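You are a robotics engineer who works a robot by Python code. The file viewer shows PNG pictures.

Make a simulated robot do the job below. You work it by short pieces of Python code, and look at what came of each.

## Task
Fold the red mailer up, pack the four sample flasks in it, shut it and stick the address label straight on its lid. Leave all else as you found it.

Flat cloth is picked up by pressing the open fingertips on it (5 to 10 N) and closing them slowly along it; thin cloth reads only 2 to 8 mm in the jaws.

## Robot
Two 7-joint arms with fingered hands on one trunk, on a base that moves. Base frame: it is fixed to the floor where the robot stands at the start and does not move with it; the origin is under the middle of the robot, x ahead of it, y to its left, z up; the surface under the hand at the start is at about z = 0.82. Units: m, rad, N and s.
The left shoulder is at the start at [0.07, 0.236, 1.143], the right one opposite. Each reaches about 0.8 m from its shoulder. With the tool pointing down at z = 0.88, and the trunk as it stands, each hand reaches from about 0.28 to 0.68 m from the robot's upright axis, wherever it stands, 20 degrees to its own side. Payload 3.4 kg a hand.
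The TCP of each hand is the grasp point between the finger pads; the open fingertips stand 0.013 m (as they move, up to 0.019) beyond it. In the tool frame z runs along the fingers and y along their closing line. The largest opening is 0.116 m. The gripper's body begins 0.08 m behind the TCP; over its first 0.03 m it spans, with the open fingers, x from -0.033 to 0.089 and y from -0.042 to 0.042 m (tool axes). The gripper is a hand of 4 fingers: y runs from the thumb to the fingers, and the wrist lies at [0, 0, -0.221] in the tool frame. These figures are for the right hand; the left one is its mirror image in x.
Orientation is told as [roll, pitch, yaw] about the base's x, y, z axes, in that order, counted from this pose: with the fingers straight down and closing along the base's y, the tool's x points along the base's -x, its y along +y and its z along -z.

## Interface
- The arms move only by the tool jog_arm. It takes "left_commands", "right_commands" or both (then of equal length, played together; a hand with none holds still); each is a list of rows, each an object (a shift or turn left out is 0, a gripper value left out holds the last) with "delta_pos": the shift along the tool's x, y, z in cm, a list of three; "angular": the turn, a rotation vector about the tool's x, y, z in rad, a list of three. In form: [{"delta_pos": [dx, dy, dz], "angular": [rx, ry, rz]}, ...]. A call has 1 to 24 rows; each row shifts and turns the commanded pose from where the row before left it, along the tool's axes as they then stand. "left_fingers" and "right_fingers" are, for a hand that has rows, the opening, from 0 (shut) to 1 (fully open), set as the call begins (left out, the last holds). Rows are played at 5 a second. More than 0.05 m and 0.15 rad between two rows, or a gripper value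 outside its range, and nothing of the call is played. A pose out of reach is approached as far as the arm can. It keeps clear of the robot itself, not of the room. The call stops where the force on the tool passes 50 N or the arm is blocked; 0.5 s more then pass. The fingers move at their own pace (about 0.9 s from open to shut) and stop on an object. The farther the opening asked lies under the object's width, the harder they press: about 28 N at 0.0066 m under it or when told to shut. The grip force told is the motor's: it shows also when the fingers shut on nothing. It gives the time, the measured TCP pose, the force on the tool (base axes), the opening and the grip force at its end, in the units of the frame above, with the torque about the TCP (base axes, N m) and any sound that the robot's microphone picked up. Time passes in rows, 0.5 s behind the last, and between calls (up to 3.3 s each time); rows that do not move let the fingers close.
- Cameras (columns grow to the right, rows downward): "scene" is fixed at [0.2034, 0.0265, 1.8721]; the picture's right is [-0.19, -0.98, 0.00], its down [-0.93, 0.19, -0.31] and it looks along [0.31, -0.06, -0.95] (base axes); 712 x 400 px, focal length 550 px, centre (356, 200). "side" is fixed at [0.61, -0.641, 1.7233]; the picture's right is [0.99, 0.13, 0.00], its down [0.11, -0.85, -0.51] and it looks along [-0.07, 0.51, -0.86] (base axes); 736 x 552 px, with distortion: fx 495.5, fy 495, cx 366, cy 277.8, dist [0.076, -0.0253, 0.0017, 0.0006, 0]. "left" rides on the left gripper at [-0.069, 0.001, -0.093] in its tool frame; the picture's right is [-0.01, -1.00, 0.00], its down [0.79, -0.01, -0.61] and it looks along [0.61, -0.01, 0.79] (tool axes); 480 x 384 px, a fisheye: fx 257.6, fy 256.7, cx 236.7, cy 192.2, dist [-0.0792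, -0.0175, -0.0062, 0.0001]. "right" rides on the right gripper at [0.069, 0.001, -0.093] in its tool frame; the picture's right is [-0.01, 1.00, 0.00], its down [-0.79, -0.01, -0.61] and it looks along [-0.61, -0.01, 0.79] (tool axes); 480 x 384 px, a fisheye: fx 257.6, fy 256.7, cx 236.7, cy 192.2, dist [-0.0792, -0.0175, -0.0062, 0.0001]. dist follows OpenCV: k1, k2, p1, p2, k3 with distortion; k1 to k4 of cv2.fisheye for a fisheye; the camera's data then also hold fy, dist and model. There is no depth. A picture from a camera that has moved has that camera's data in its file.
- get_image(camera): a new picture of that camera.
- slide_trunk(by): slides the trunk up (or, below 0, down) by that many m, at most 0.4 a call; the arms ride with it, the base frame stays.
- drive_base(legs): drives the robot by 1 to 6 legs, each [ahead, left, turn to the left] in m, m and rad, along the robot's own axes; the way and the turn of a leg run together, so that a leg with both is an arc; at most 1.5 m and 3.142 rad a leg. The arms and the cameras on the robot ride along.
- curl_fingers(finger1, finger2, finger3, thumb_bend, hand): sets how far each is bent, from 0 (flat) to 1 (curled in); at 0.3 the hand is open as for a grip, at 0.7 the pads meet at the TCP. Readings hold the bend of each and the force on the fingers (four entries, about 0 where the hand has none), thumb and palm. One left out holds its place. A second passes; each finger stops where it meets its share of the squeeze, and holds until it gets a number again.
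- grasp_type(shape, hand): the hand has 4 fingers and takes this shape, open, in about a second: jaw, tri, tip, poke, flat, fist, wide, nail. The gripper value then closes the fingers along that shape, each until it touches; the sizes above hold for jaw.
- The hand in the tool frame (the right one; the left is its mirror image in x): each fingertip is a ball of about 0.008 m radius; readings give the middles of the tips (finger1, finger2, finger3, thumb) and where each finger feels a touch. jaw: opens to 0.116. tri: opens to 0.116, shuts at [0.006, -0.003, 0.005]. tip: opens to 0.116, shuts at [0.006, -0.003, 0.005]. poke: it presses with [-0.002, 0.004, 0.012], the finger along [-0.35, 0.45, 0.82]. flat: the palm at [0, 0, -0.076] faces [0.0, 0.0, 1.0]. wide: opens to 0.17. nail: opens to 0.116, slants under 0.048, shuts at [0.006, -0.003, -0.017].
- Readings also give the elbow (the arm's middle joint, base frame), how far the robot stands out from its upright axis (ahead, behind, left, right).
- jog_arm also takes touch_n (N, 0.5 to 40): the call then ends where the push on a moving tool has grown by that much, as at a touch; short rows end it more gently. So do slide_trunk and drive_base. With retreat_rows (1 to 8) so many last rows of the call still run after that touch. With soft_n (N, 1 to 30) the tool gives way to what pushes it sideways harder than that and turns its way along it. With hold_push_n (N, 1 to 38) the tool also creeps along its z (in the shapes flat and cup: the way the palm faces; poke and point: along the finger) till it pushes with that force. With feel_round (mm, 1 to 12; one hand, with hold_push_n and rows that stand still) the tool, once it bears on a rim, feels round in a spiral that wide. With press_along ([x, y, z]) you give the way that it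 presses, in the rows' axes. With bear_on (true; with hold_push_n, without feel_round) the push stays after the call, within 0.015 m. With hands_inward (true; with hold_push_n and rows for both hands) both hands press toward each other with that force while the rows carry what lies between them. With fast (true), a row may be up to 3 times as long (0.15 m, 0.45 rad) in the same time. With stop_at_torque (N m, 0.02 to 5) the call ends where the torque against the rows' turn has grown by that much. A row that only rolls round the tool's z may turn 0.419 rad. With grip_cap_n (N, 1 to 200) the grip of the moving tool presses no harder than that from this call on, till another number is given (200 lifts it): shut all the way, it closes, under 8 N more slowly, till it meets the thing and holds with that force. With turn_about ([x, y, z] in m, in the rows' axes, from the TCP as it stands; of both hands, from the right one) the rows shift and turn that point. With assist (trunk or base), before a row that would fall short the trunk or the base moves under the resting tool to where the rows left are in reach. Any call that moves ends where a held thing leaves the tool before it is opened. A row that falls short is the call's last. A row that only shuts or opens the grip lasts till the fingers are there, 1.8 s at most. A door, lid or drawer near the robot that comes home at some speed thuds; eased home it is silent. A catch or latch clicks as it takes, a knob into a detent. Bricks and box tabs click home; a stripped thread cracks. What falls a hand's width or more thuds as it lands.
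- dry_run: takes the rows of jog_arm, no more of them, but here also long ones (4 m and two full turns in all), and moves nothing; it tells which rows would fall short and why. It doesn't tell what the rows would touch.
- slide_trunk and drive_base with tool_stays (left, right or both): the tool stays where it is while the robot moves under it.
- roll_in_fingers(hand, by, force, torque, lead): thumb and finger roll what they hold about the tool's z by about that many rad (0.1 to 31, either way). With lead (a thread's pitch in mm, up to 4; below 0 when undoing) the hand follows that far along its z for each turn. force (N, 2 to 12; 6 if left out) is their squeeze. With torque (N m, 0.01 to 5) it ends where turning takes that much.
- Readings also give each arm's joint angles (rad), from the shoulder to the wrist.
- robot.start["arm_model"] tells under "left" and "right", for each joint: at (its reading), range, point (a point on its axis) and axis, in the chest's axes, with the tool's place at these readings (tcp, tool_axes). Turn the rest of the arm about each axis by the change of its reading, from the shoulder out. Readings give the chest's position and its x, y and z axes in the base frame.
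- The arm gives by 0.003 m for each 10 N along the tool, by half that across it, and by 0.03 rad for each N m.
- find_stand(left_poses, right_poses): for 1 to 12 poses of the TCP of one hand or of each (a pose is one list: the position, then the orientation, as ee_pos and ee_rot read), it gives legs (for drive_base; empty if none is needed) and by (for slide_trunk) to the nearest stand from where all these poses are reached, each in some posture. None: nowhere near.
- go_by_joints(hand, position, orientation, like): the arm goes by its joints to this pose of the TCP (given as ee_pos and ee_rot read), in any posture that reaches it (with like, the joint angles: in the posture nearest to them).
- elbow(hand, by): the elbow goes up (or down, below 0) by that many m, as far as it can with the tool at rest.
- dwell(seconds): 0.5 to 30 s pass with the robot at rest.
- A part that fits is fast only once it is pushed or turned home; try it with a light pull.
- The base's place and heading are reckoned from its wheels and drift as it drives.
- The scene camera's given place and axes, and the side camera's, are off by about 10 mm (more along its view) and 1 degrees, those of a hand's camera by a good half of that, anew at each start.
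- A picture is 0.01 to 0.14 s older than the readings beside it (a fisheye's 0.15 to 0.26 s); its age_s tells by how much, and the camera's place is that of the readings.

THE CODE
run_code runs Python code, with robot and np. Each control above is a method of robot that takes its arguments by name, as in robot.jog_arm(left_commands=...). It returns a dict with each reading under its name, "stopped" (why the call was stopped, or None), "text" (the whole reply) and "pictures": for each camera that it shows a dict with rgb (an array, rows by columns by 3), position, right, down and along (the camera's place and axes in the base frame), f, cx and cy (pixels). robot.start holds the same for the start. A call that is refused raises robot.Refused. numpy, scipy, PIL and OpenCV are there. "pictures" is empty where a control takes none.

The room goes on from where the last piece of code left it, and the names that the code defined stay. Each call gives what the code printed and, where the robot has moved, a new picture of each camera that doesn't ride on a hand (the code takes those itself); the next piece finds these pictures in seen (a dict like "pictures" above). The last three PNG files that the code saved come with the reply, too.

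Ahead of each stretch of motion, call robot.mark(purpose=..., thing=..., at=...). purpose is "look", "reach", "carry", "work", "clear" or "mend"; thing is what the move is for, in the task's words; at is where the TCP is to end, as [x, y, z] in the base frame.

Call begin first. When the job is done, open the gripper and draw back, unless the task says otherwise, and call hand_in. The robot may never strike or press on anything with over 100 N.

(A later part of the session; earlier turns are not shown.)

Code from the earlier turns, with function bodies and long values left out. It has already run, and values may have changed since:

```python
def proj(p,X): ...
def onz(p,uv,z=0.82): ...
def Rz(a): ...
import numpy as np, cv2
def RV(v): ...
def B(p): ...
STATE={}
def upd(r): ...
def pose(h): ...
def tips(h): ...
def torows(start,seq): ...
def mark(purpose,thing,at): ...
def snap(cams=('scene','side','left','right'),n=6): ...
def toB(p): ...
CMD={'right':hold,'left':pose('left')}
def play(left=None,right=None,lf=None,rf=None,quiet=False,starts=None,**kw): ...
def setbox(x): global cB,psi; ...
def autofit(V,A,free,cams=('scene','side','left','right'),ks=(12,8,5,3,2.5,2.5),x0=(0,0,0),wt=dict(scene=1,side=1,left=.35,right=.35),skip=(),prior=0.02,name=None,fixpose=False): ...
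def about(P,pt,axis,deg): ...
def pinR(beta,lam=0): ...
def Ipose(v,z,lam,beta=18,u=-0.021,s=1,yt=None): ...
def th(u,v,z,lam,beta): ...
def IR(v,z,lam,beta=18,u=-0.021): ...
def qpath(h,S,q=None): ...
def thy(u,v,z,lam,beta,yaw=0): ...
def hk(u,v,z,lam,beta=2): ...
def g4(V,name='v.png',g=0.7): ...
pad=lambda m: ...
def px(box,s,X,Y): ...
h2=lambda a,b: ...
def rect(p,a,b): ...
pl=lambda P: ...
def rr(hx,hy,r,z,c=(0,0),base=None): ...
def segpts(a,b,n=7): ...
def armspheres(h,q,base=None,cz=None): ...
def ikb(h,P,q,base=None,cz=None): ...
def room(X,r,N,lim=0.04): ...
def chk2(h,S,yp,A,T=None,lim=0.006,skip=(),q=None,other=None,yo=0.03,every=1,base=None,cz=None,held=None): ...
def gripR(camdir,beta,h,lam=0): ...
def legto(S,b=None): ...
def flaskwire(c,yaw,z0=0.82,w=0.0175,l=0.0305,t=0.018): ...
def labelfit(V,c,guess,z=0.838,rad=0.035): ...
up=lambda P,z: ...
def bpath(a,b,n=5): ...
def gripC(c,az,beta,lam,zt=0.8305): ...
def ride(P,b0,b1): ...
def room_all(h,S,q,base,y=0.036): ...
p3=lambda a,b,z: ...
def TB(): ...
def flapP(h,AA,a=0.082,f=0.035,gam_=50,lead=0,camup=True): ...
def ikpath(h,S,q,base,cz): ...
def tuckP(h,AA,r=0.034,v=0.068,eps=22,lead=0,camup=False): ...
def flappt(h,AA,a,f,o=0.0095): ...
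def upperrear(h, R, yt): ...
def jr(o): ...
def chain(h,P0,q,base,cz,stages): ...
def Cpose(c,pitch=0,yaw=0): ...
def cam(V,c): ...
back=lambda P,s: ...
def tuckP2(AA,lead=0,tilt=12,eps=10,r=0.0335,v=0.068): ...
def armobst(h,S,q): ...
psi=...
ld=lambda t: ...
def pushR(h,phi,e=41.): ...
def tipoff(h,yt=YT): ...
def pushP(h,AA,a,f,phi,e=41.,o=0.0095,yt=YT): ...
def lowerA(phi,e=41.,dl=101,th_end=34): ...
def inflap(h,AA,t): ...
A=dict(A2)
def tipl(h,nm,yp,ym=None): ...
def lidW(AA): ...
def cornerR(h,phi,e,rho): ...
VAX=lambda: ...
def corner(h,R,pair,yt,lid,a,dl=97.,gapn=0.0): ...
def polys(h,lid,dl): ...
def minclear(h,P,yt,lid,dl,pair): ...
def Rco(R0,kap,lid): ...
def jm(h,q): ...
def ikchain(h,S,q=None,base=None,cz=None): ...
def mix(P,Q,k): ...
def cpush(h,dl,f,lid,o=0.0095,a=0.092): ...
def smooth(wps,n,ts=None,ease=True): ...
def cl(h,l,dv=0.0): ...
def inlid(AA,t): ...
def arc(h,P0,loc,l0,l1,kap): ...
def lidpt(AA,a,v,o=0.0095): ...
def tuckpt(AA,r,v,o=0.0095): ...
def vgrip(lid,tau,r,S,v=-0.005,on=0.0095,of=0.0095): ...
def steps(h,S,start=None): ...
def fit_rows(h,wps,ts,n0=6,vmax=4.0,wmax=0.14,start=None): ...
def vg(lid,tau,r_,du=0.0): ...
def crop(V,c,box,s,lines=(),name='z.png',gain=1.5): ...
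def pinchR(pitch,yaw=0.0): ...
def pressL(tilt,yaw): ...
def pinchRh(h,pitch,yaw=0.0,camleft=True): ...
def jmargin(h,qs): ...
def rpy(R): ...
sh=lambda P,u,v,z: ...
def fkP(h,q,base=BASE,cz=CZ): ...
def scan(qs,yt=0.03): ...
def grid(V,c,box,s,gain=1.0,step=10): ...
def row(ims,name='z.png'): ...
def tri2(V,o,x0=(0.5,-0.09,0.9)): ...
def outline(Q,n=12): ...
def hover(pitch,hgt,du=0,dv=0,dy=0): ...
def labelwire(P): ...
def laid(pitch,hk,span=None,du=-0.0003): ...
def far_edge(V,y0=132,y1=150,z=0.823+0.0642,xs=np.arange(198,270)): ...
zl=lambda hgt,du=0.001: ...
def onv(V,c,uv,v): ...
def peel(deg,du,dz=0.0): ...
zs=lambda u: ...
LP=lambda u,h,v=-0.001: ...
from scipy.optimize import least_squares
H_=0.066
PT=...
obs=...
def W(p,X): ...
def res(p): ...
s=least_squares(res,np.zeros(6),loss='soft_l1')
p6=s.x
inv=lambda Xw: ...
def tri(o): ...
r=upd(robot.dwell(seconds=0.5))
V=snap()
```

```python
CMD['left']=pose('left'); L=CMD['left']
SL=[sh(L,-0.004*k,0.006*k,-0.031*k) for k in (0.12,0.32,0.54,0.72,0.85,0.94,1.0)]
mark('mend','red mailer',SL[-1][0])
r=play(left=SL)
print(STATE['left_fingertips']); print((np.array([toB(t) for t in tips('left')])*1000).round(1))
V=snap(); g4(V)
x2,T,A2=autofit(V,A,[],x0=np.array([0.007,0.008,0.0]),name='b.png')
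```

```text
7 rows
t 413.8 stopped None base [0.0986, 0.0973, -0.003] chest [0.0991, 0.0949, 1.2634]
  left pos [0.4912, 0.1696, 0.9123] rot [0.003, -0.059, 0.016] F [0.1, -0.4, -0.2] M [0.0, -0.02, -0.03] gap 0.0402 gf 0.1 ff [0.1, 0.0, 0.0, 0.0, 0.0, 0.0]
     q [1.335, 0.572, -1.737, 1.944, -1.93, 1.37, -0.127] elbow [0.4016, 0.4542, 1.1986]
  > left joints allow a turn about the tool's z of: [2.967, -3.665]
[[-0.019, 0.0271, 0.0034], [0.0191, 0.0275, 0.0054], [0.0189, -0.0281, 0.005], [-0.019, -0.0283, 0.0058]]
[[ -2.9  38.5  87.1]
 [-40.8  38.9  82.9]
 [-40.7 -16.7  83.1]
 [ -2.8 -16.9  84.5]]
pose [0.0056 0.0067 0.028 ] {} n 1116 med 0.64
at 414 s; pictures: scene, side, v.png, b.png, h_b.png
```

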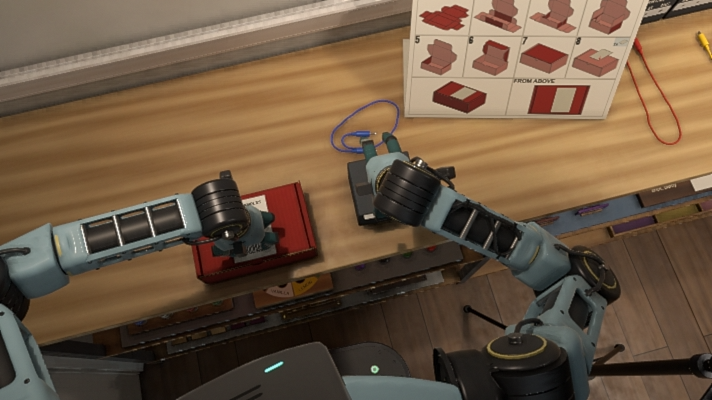

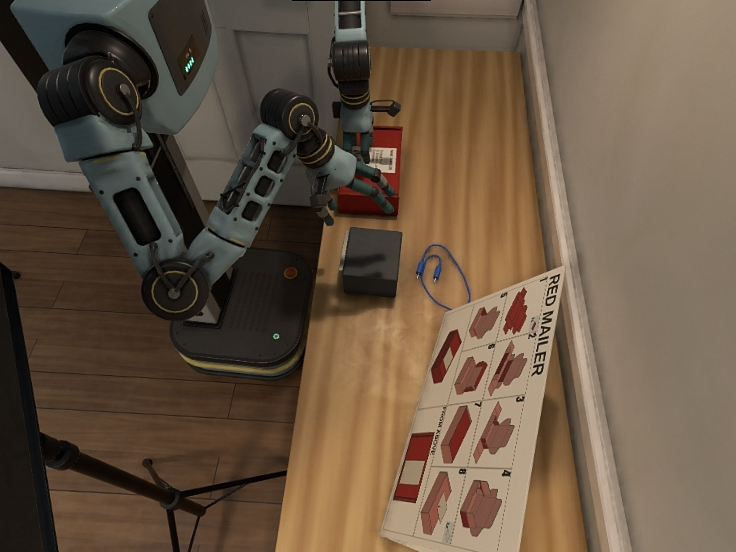

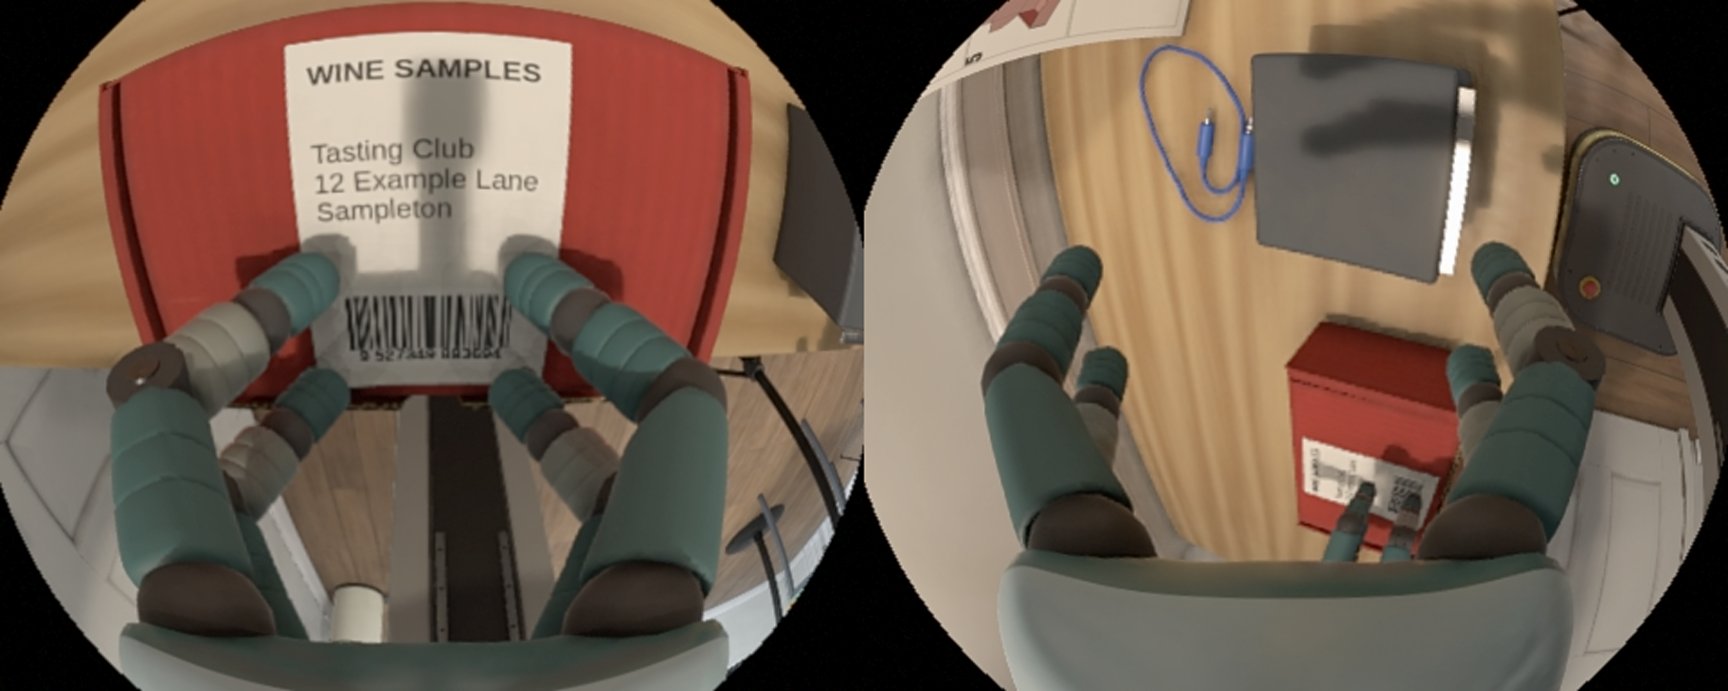

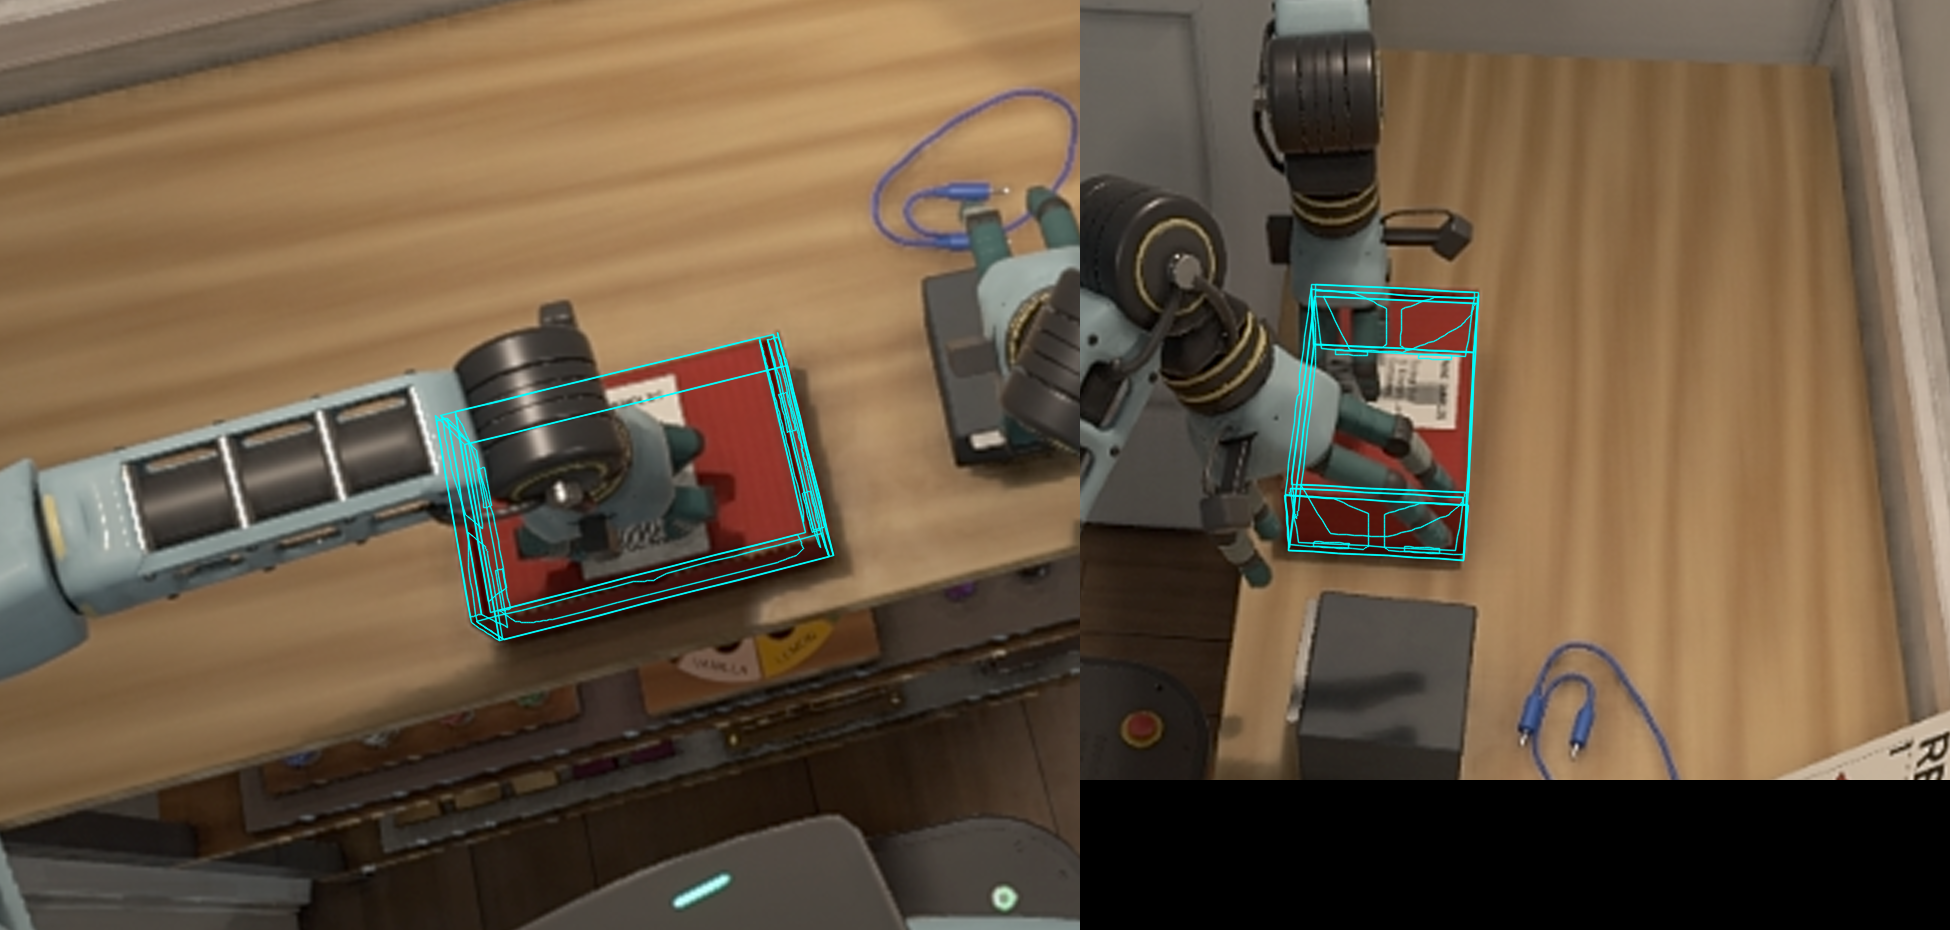

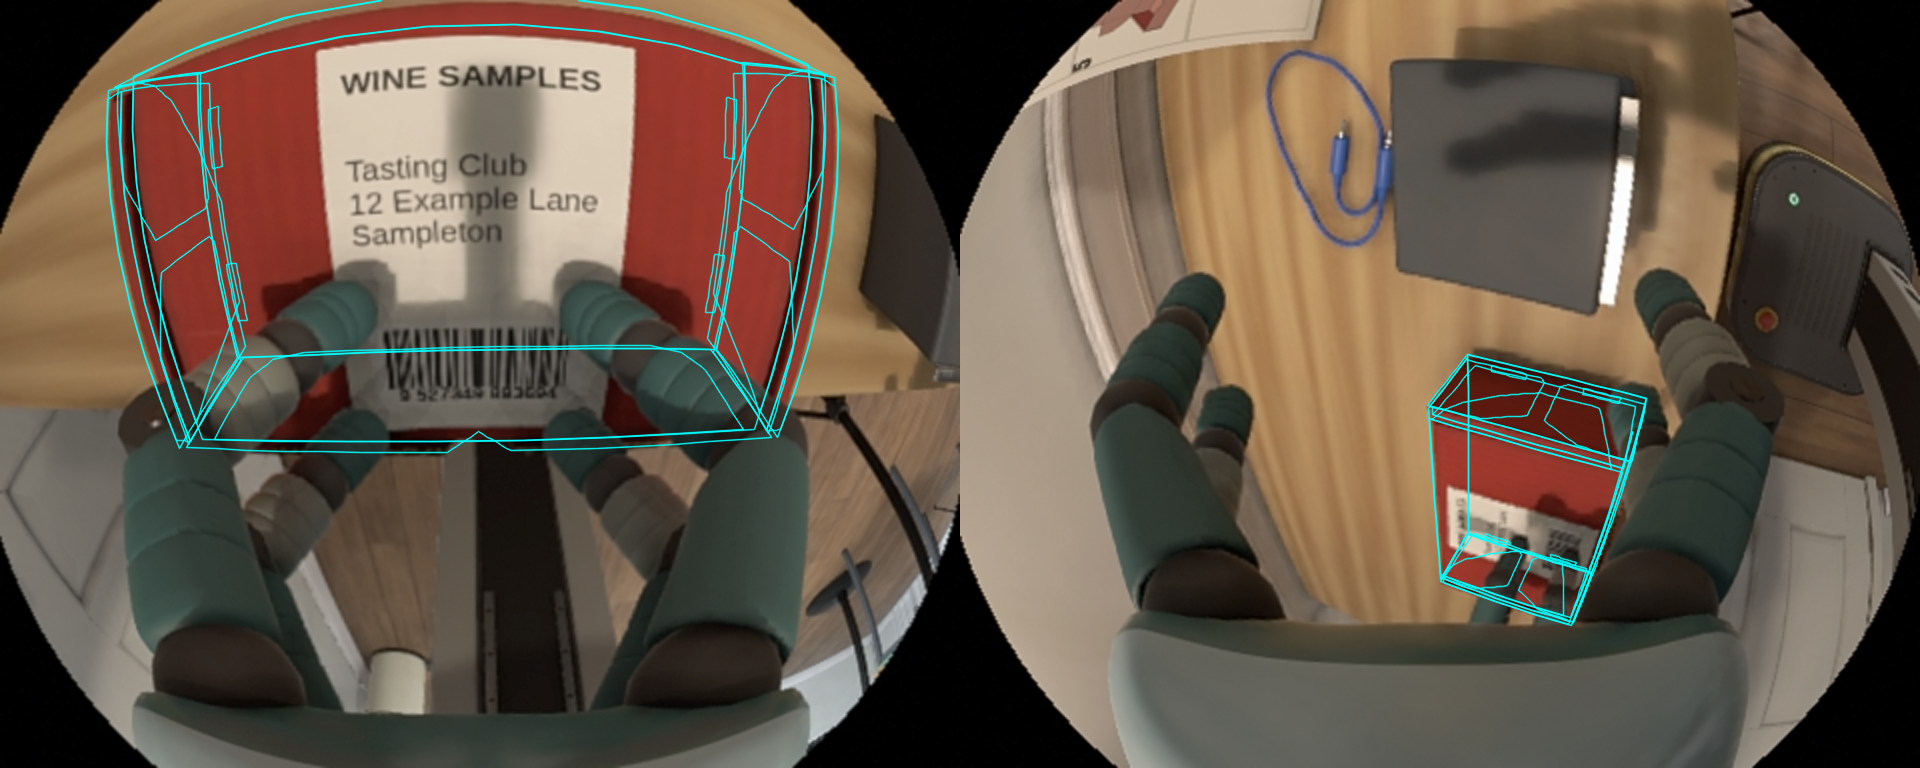

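```python
setbox(x2)
row([grid(V,'left',(140,120,330,250),6,1.8),grid(V,'right',(225,215,345,320),7,1.8)],'a.png')
row([grid(V,'scene',(205,215,290,280),10,2.0),grid(V,'side',(335,125,405,185),12,2.0)],'b.png')
print((np.array([toB(t) for t in tips('left')])*1000).round(1))
```

```text
box [0.5189 0.1654 0.823 ] 0.0448
[[ -7.6  32.   87.1]
 [-45.5  33.5  82.9]
 [-46.9 -22.1  83.1]
 [ -9.  -23.4  84.5]]
at 414 s; pictures: a.png, b.png
```

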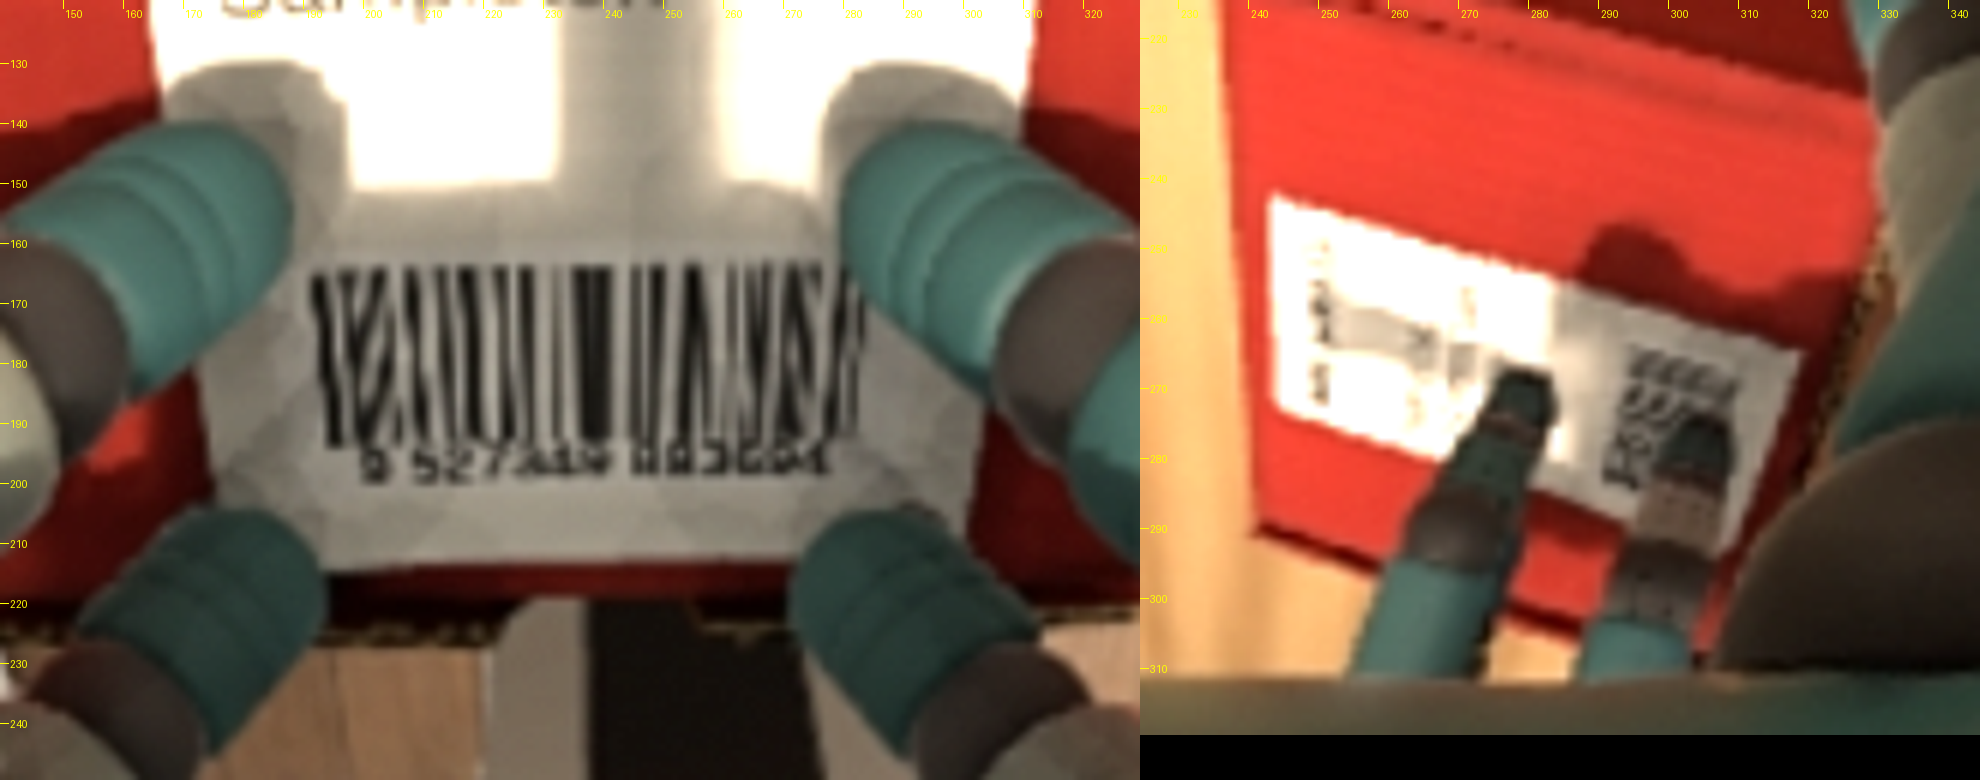

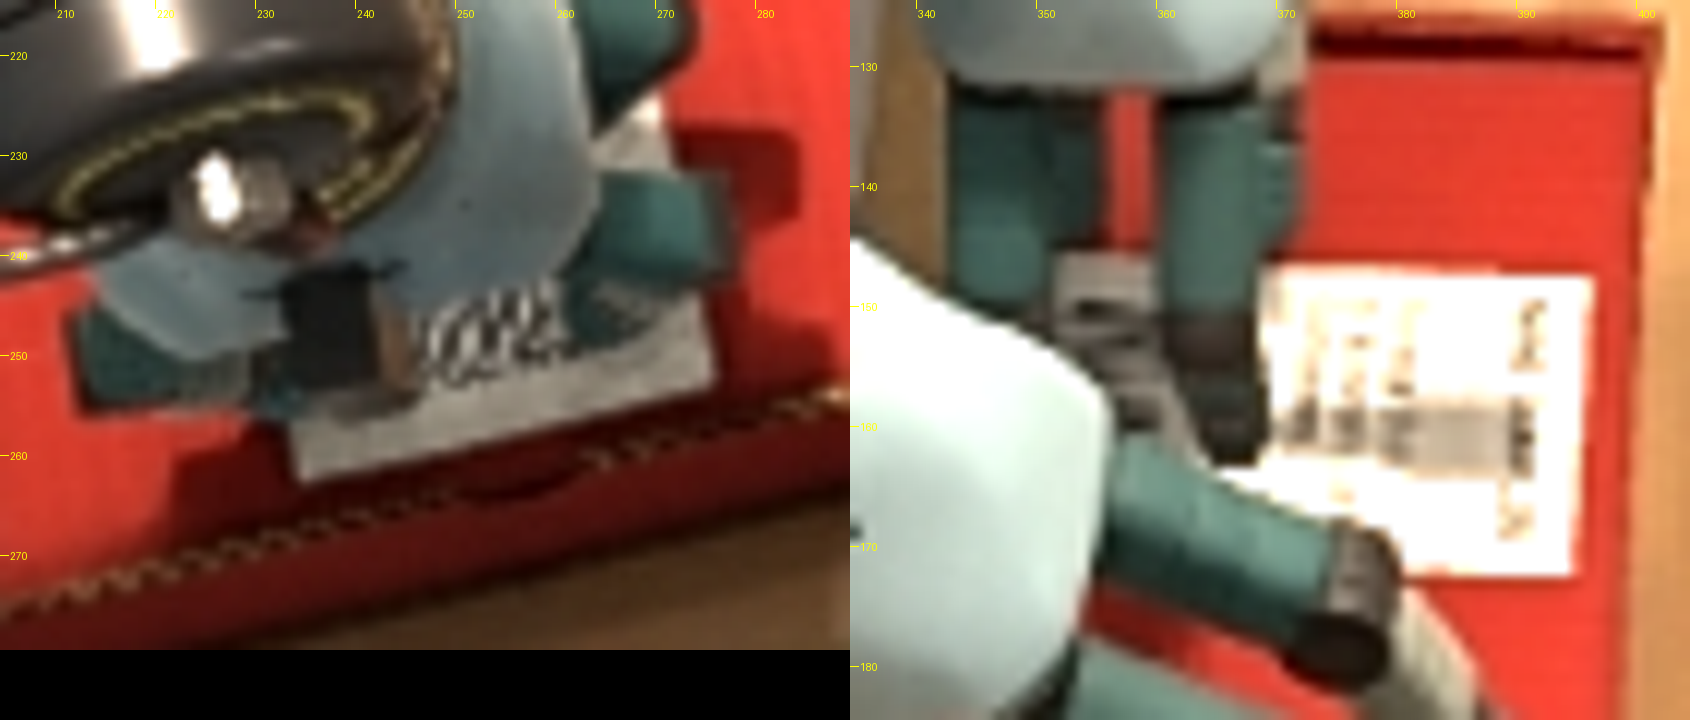

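```python
CMD['left']=pose('left'); L=CMD['left']
print((toB(L[0])*1000).round(1))
for uv in [(157.7,25),(318,24.5),(301,212)]: print((toB(onz(cam(V,'left'),uv,0.823+(0.066 if uv[1]<100 else 0.063)))*1000).round(1))
RL=pressL(3.5,psi)
T=(B([-0.0215,0.0,0.0637+0.013+0.0035]),RL)
SL=[up(mix(L,T,0.45),0.002),up(mix(L,T,0.9),0.002),T]
mark('mend','address label',B([-0.0215,0,0.0755]))
r=play(left=SL,quiet=True)
print((toB(pose('left')[0])*1000).round(1),STATE['left_finger forces'])
if not r['stopped']:
    r=play(left=[T]*7,hold_push_n=10)
    print((np.array([toB(t) for t in tips('left')])*1000).round(1))
V=snap(); g4(V)
```

```text
[-27.5   5.4  89.3]
[53.3 35.6 66. ]
[ 52.6 -38.5  66. ]
[-57.5 -38.2  63. ]
[-21.8  -0.   80.5] [0.0, 0.0, 0.0, 0.0, 0.0, 0.0]
7 rows
t 416.3 stopped None base [0.0986, 0.0973, -0.003] chest [0.0988, 0.0955, 1.2638]
  left pos [0.4974, 0.1646, 0.8991] rot [-0.003, -0.058, 0.043] F [-0.1, 0.9, 10.5] M [0.06, 0.26, -0.03] gap 0.0402 gf 0.2 ff [0.1, 6.2, 4.3, 0.0, 0.0, 0.0]
     q [1.309, 0.543, -1.742, 1.885, -1.944, 1.346, -0.122] elbow [0.4025, 0.4495, 1.1933]
  > left_mean force: [0.41, 0.57, 6.82]
  > left_touch: [-, [0.0227, 0.0296, 0.0127], [0.0229, -0.031, 0.0138], -]
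  > right_mean force: [0.16, -0.14, 0.16]
  > left joints allow a turn about the tool's z of: [2.967, -3.665]
[[ -2.3  27.2  73.7]
 [-40.2  27.7  69.5]
 [-40.2 -27.9  70.1]
 [ -2.3 -28.2  71.5]]
at 416 s; pictures: scene, side, v.png
```

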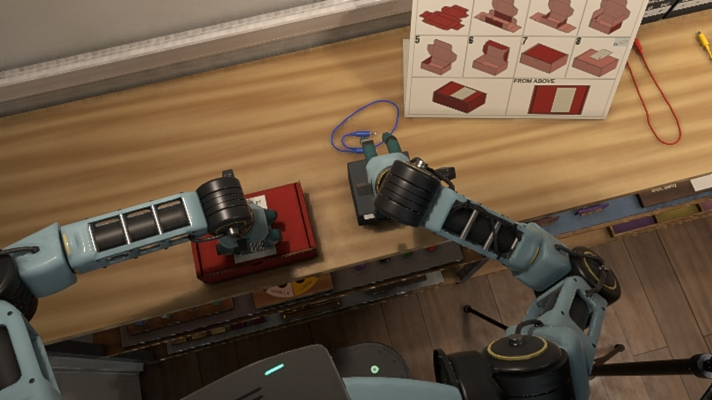

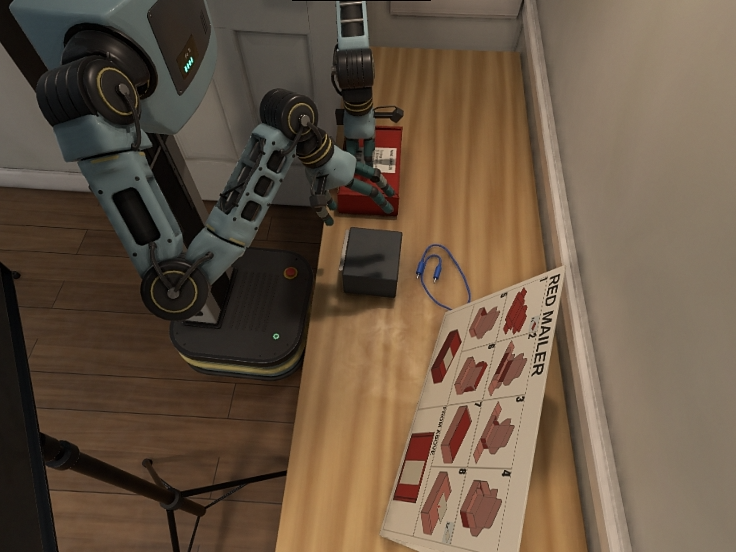

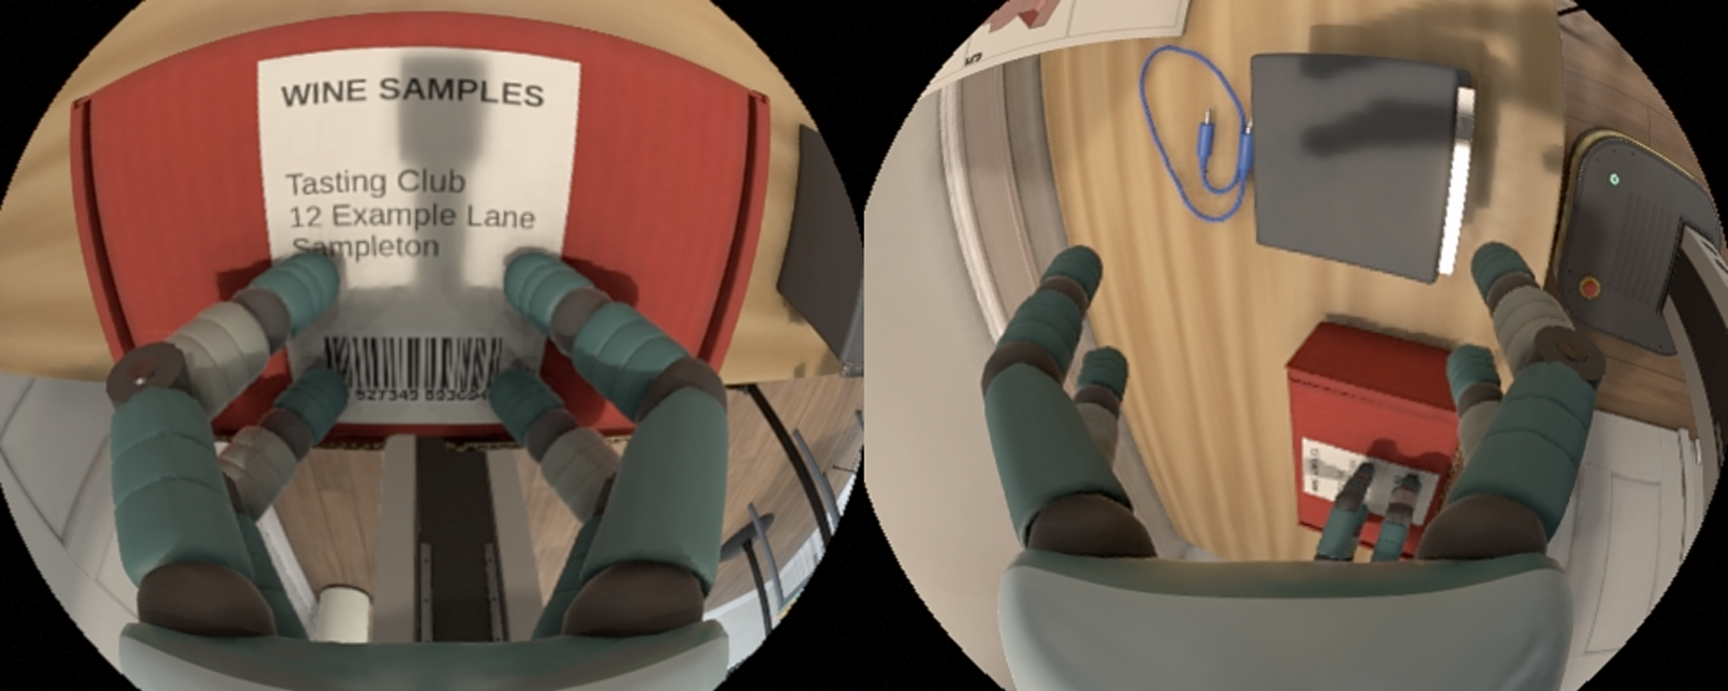

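```python
L=CMD['left']; c_=toB(L[0]); T=about(L,(c_[0],c_[1],c_[2]-0.013),(0,1,0),2.4)
mark('work','address label',T[0])
r=play(left=[mix(L,T,0.5)]+[T]*4,hold_push_n=10)
if not r['stopped']:
    L=up(pose('left'),-0.003); CMD['left']=L
    SL=[up(L,0.005),up(L,0.011),up(L,0.016)]
    mark('clear','address label',SL[-1][0])
    r=play(left=SL)
print((np.array([toB(t) for t in tips('left')])*1000).round(1))
V=snap(); g4(V)
```

```text
5 rows
t 417.5 stopped None base [0.0986, 0.0973, -0.003] chest [0.0988, 0.0956, 1.2638]
  left pos [0.4979, 0.1642, 0.8989] rot [-0.003, -0.023, 0.042] F [-2.2, 0.6, 9.7] M [0.09, 0.0, -0.03] gap 0.0398 gf 0.1 ff [2.1, 5.0, 1.4, 0.1, 2.3, 0.0]
     q [1.307, 0.536, -1.731, 1.854, -1.901, 1.351, -0.155] elbow [0.4037, 0.4482, 1.1943]
  > left_mean force: [-1.08, 0.77, 8.87]
  > left_touch: [[-0.0235, 0.0304, 0.013], [0.0149, 0.031, 0.0139], [0.0135, -0.0299, 0.0145], [-0.0233, -0.0302, 0.0124]]
  > right_mean force: [0.27, 0.21, 0.16]
  > left joints allow a turn about the tool's z of: [2.793, -3.84]
3 rows
t 418.6 stopped None base [0.0986, 0.0973, -0.003] chest [0.0995, 0.0944, 1.2627]
  left pos [0.4985, 0.1643, 0.9113] rot [-0.003, -0.023, 0.042] F [0.5, -0.5, -0.1] M [0.0, -0.01, 0.0] gap 0.0397 gf 0.2 ff [0.1, 0.0, 0.0, 0.1, 0.0, 0.0]
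     q [1.326, 0.548, -1.716, 1.883, -1.881, 1.374, -0.147] elbow [0.4032, 0.4487, 1.1983]
  > left joints allow a turn about the tool's z of: [2.793, -3.665]
[[ -1.3  28.1  84.8]
 [-39.4  27.4  82.4]
 [-39.7 -28.4  84.5]
 [ -1.5 -28.6  83.8]]
at 419 s; pictures: scene, side, v.png
```

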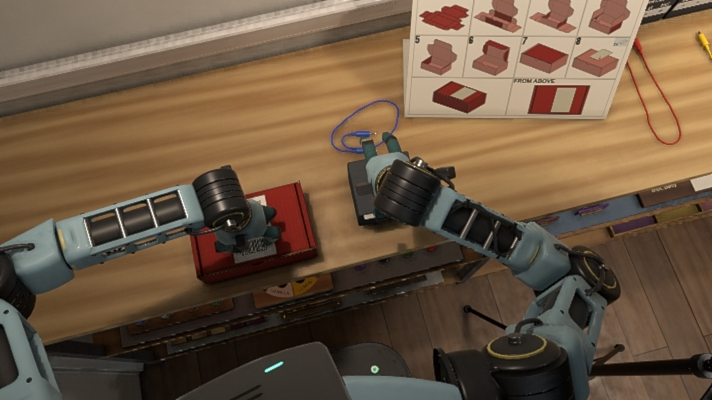

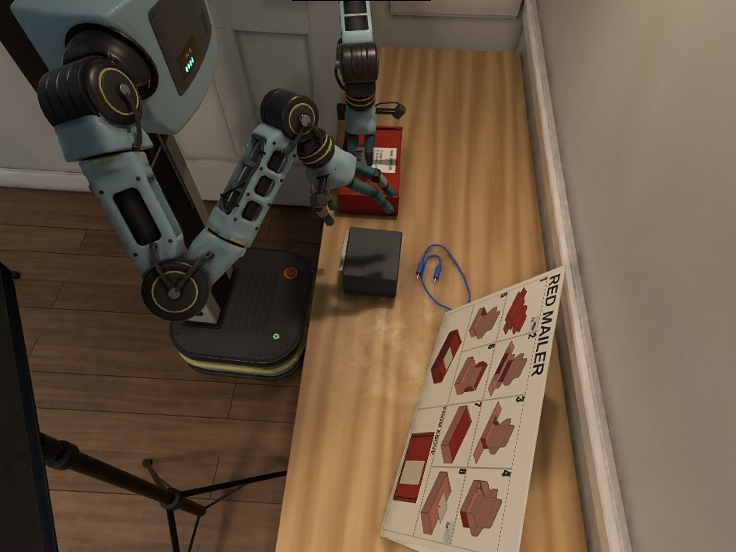

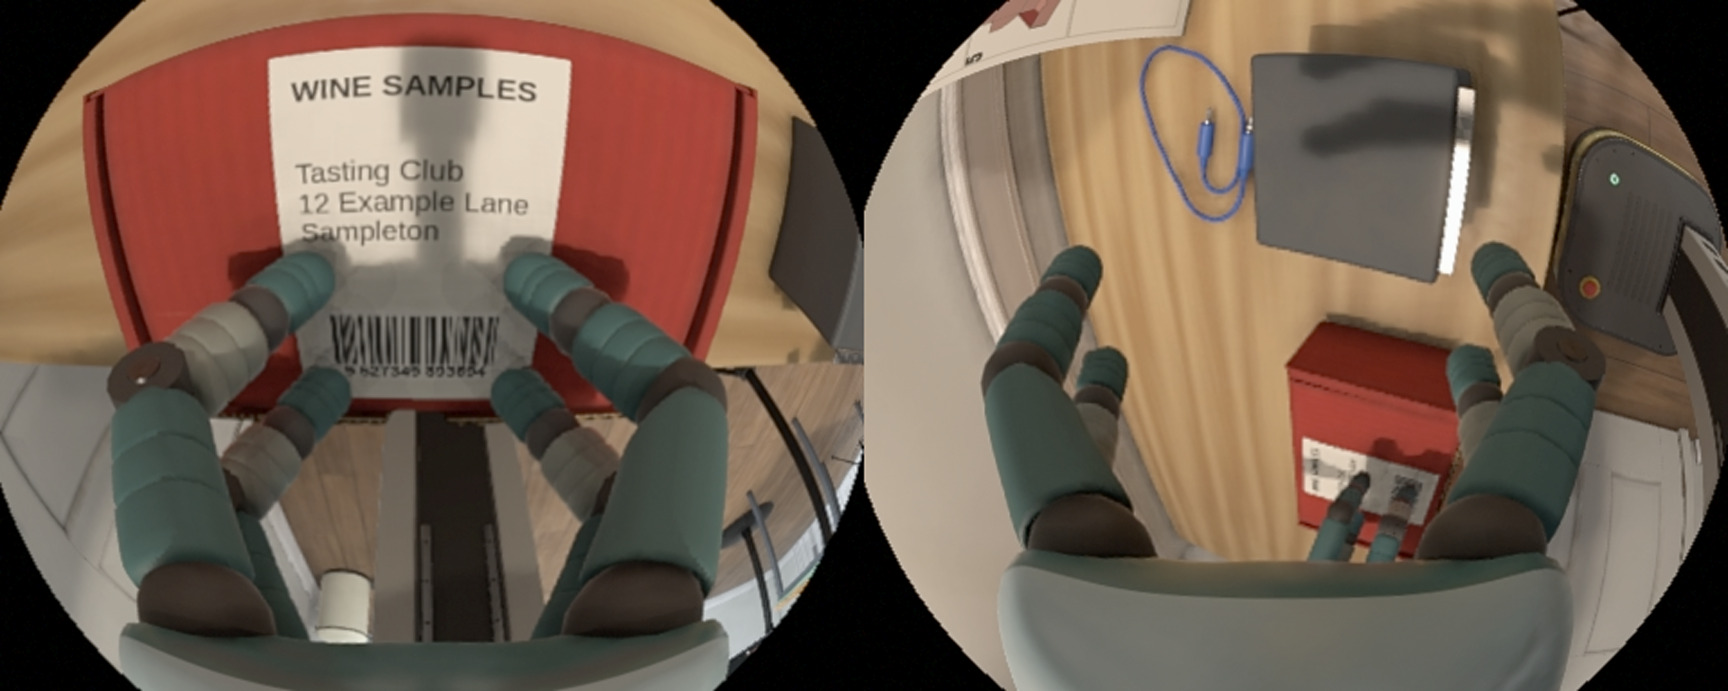

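```python
CMD['left']=pose('left'); L=CMD['left']
opts={}
for pos in [(0.53,0.30,1.03),(0.55,0.32,1.02),(0.52,0.27,1.04)]:
    Q=(np.array(pos),pressL(12,psi))
    S_=smooth([L,(L[0]+[0.003,0.012,0.04],mix(L,Q,0.2)[1]),Q],7,[0,0.35,1]); opts[pos]=S_
    t=robot.dry_run(left_commands=torows(CMD['left'],S_))['text']; print(pos,steps('left',S_),t[:150].replace('\n',' '))
    chk2('left',S_,0.066,A,lim=0.004,every=3)
```

```text
(0.53, 0.3, 1.03) (np.float64(4.13), np.float64(0.041)) every row is in reach left fingertips at the last pose, as now bent (base frame): [[0.548, 0.329, 1.029], [0.511, 0.328, 1.021], [0.513, 0.272, 1.022]
0 [0.499 0.165 0.922] e0 j [ 1.89 -1.87  1.39 -0.15] el [0.41 0.45 1.2 ] |  |  
3 [0.509 0.21  0.98 ] e0 j [ 2.06 -1.83  1.45 -0.19] el [0.38 0.49 1.23] |  |  
6 [0.53 0.3  1.03] e0 j [ 2.17 -1.8   1.45 -0.41] el [0.32 0.56 1.26] |  |  
(0.55, 0.32, 1.02) (np.float64(4.64), np.float64(0.041)) every row is in reach left fingertips at the last pose, as now bent (base frame): [[0.568, 0.349, 1.019], [0.531, 0.348, 1.01], [0.533, 0.292, 1.012],
0 [0.498 0.165 0.922] e0 j [ 1.9  -1.87  1.39 -0.15] el [0.41 0.45 1.2 ] |  |  
3 [0.514 0.215 0.977] e0 j [ 2.04 -1.83  1.44 -0.22] el [0.38 0.5  1.23] |  |  
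6 [0.55 0.32 1.02] e0 j [ 2.09 -1.81  1.41 -0.5 ] el [0.32 0.56 1.26] |  |  
(0.52, 0.27, 1.04) (np.float64(3.57), np.float64(0.041)) every row is in reach left fingertips at the last pose, as now bent (base frame): [[0.538, 0.299, 1.039], [0.501, 0.297, 1.031], [0.503, 0.241, 1.032]
0 [0.499 0.166 0.922] e0 j [ 1.9  -1.87  1.39 -0.15] el [0.41 0.45 1.2 ] |  |  
3 [0.507 0.202 0.982] e0 j [ 2.06 -1.82  1.46 -0.17] el [0.39 0.49 1.23] |  |  
6 [0.52 0.27 1.04] e0 j [ 2.2  -1.79  1.5  -0.3 ] el [0.34 0.54 1.26] |  |
at 419 s; pictures: scene, side
```

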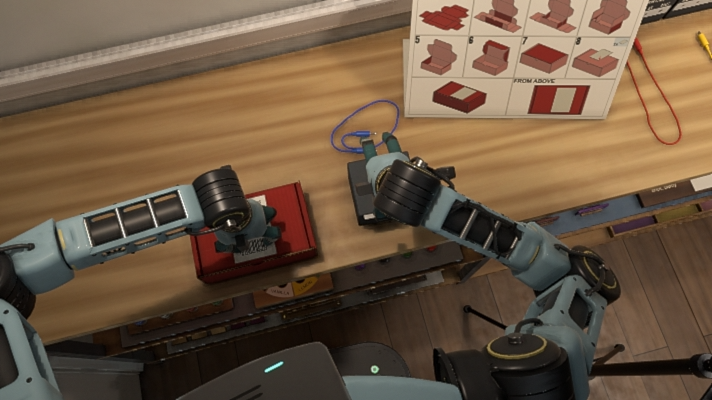

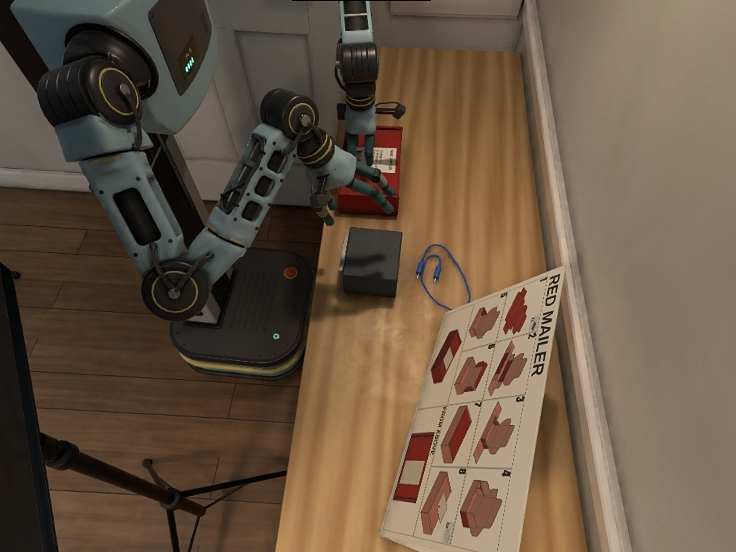

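```python
S_=opts[(0.53,0.30,1.03)]
mark('clear','red mailer',S_[-1][0])
r=play(left=S_,lf=0.7)
V=snap(); g4(V)
row([grid(V,'scene',(180,165,335,295),6,1.2),grid(V,'side',(320,110,420,230),6,1.3)],'a.png')
x2,T,A2=autofit(V,A,[],x0=np.zeros(3),name='b.png')
```

```text
7 rows
t 420.6 stopped None base [0.0986, 0.0973, -0.003] chest [0.0993, 0.0949, 1.2627]
  left pos [0.5305, 0.2996, 1.0264] rot [-0.003, -0.202, 0.048] F [-0.4, -1.1, 0.9] M [0.0, -0.02, 0.01] gap 0.1175 gf 0.0 ff [0.1, 0.0, 0.0, 0.0, 0.1, 0.0]
     q [1.517, 1.061, -1.573, 2.175, -1.806, 1.461, -0.4] elbow [0.3221, 0.5566, 1.2563]
  > left joints allow a turn about the tool's z of: [2.618, -3.316]
pose [-0.0008  0.0001  0.0073] {} n 1570 med 0.44
at 421 s; pictures: scene, side, a.png, b.png, h_b.png
```

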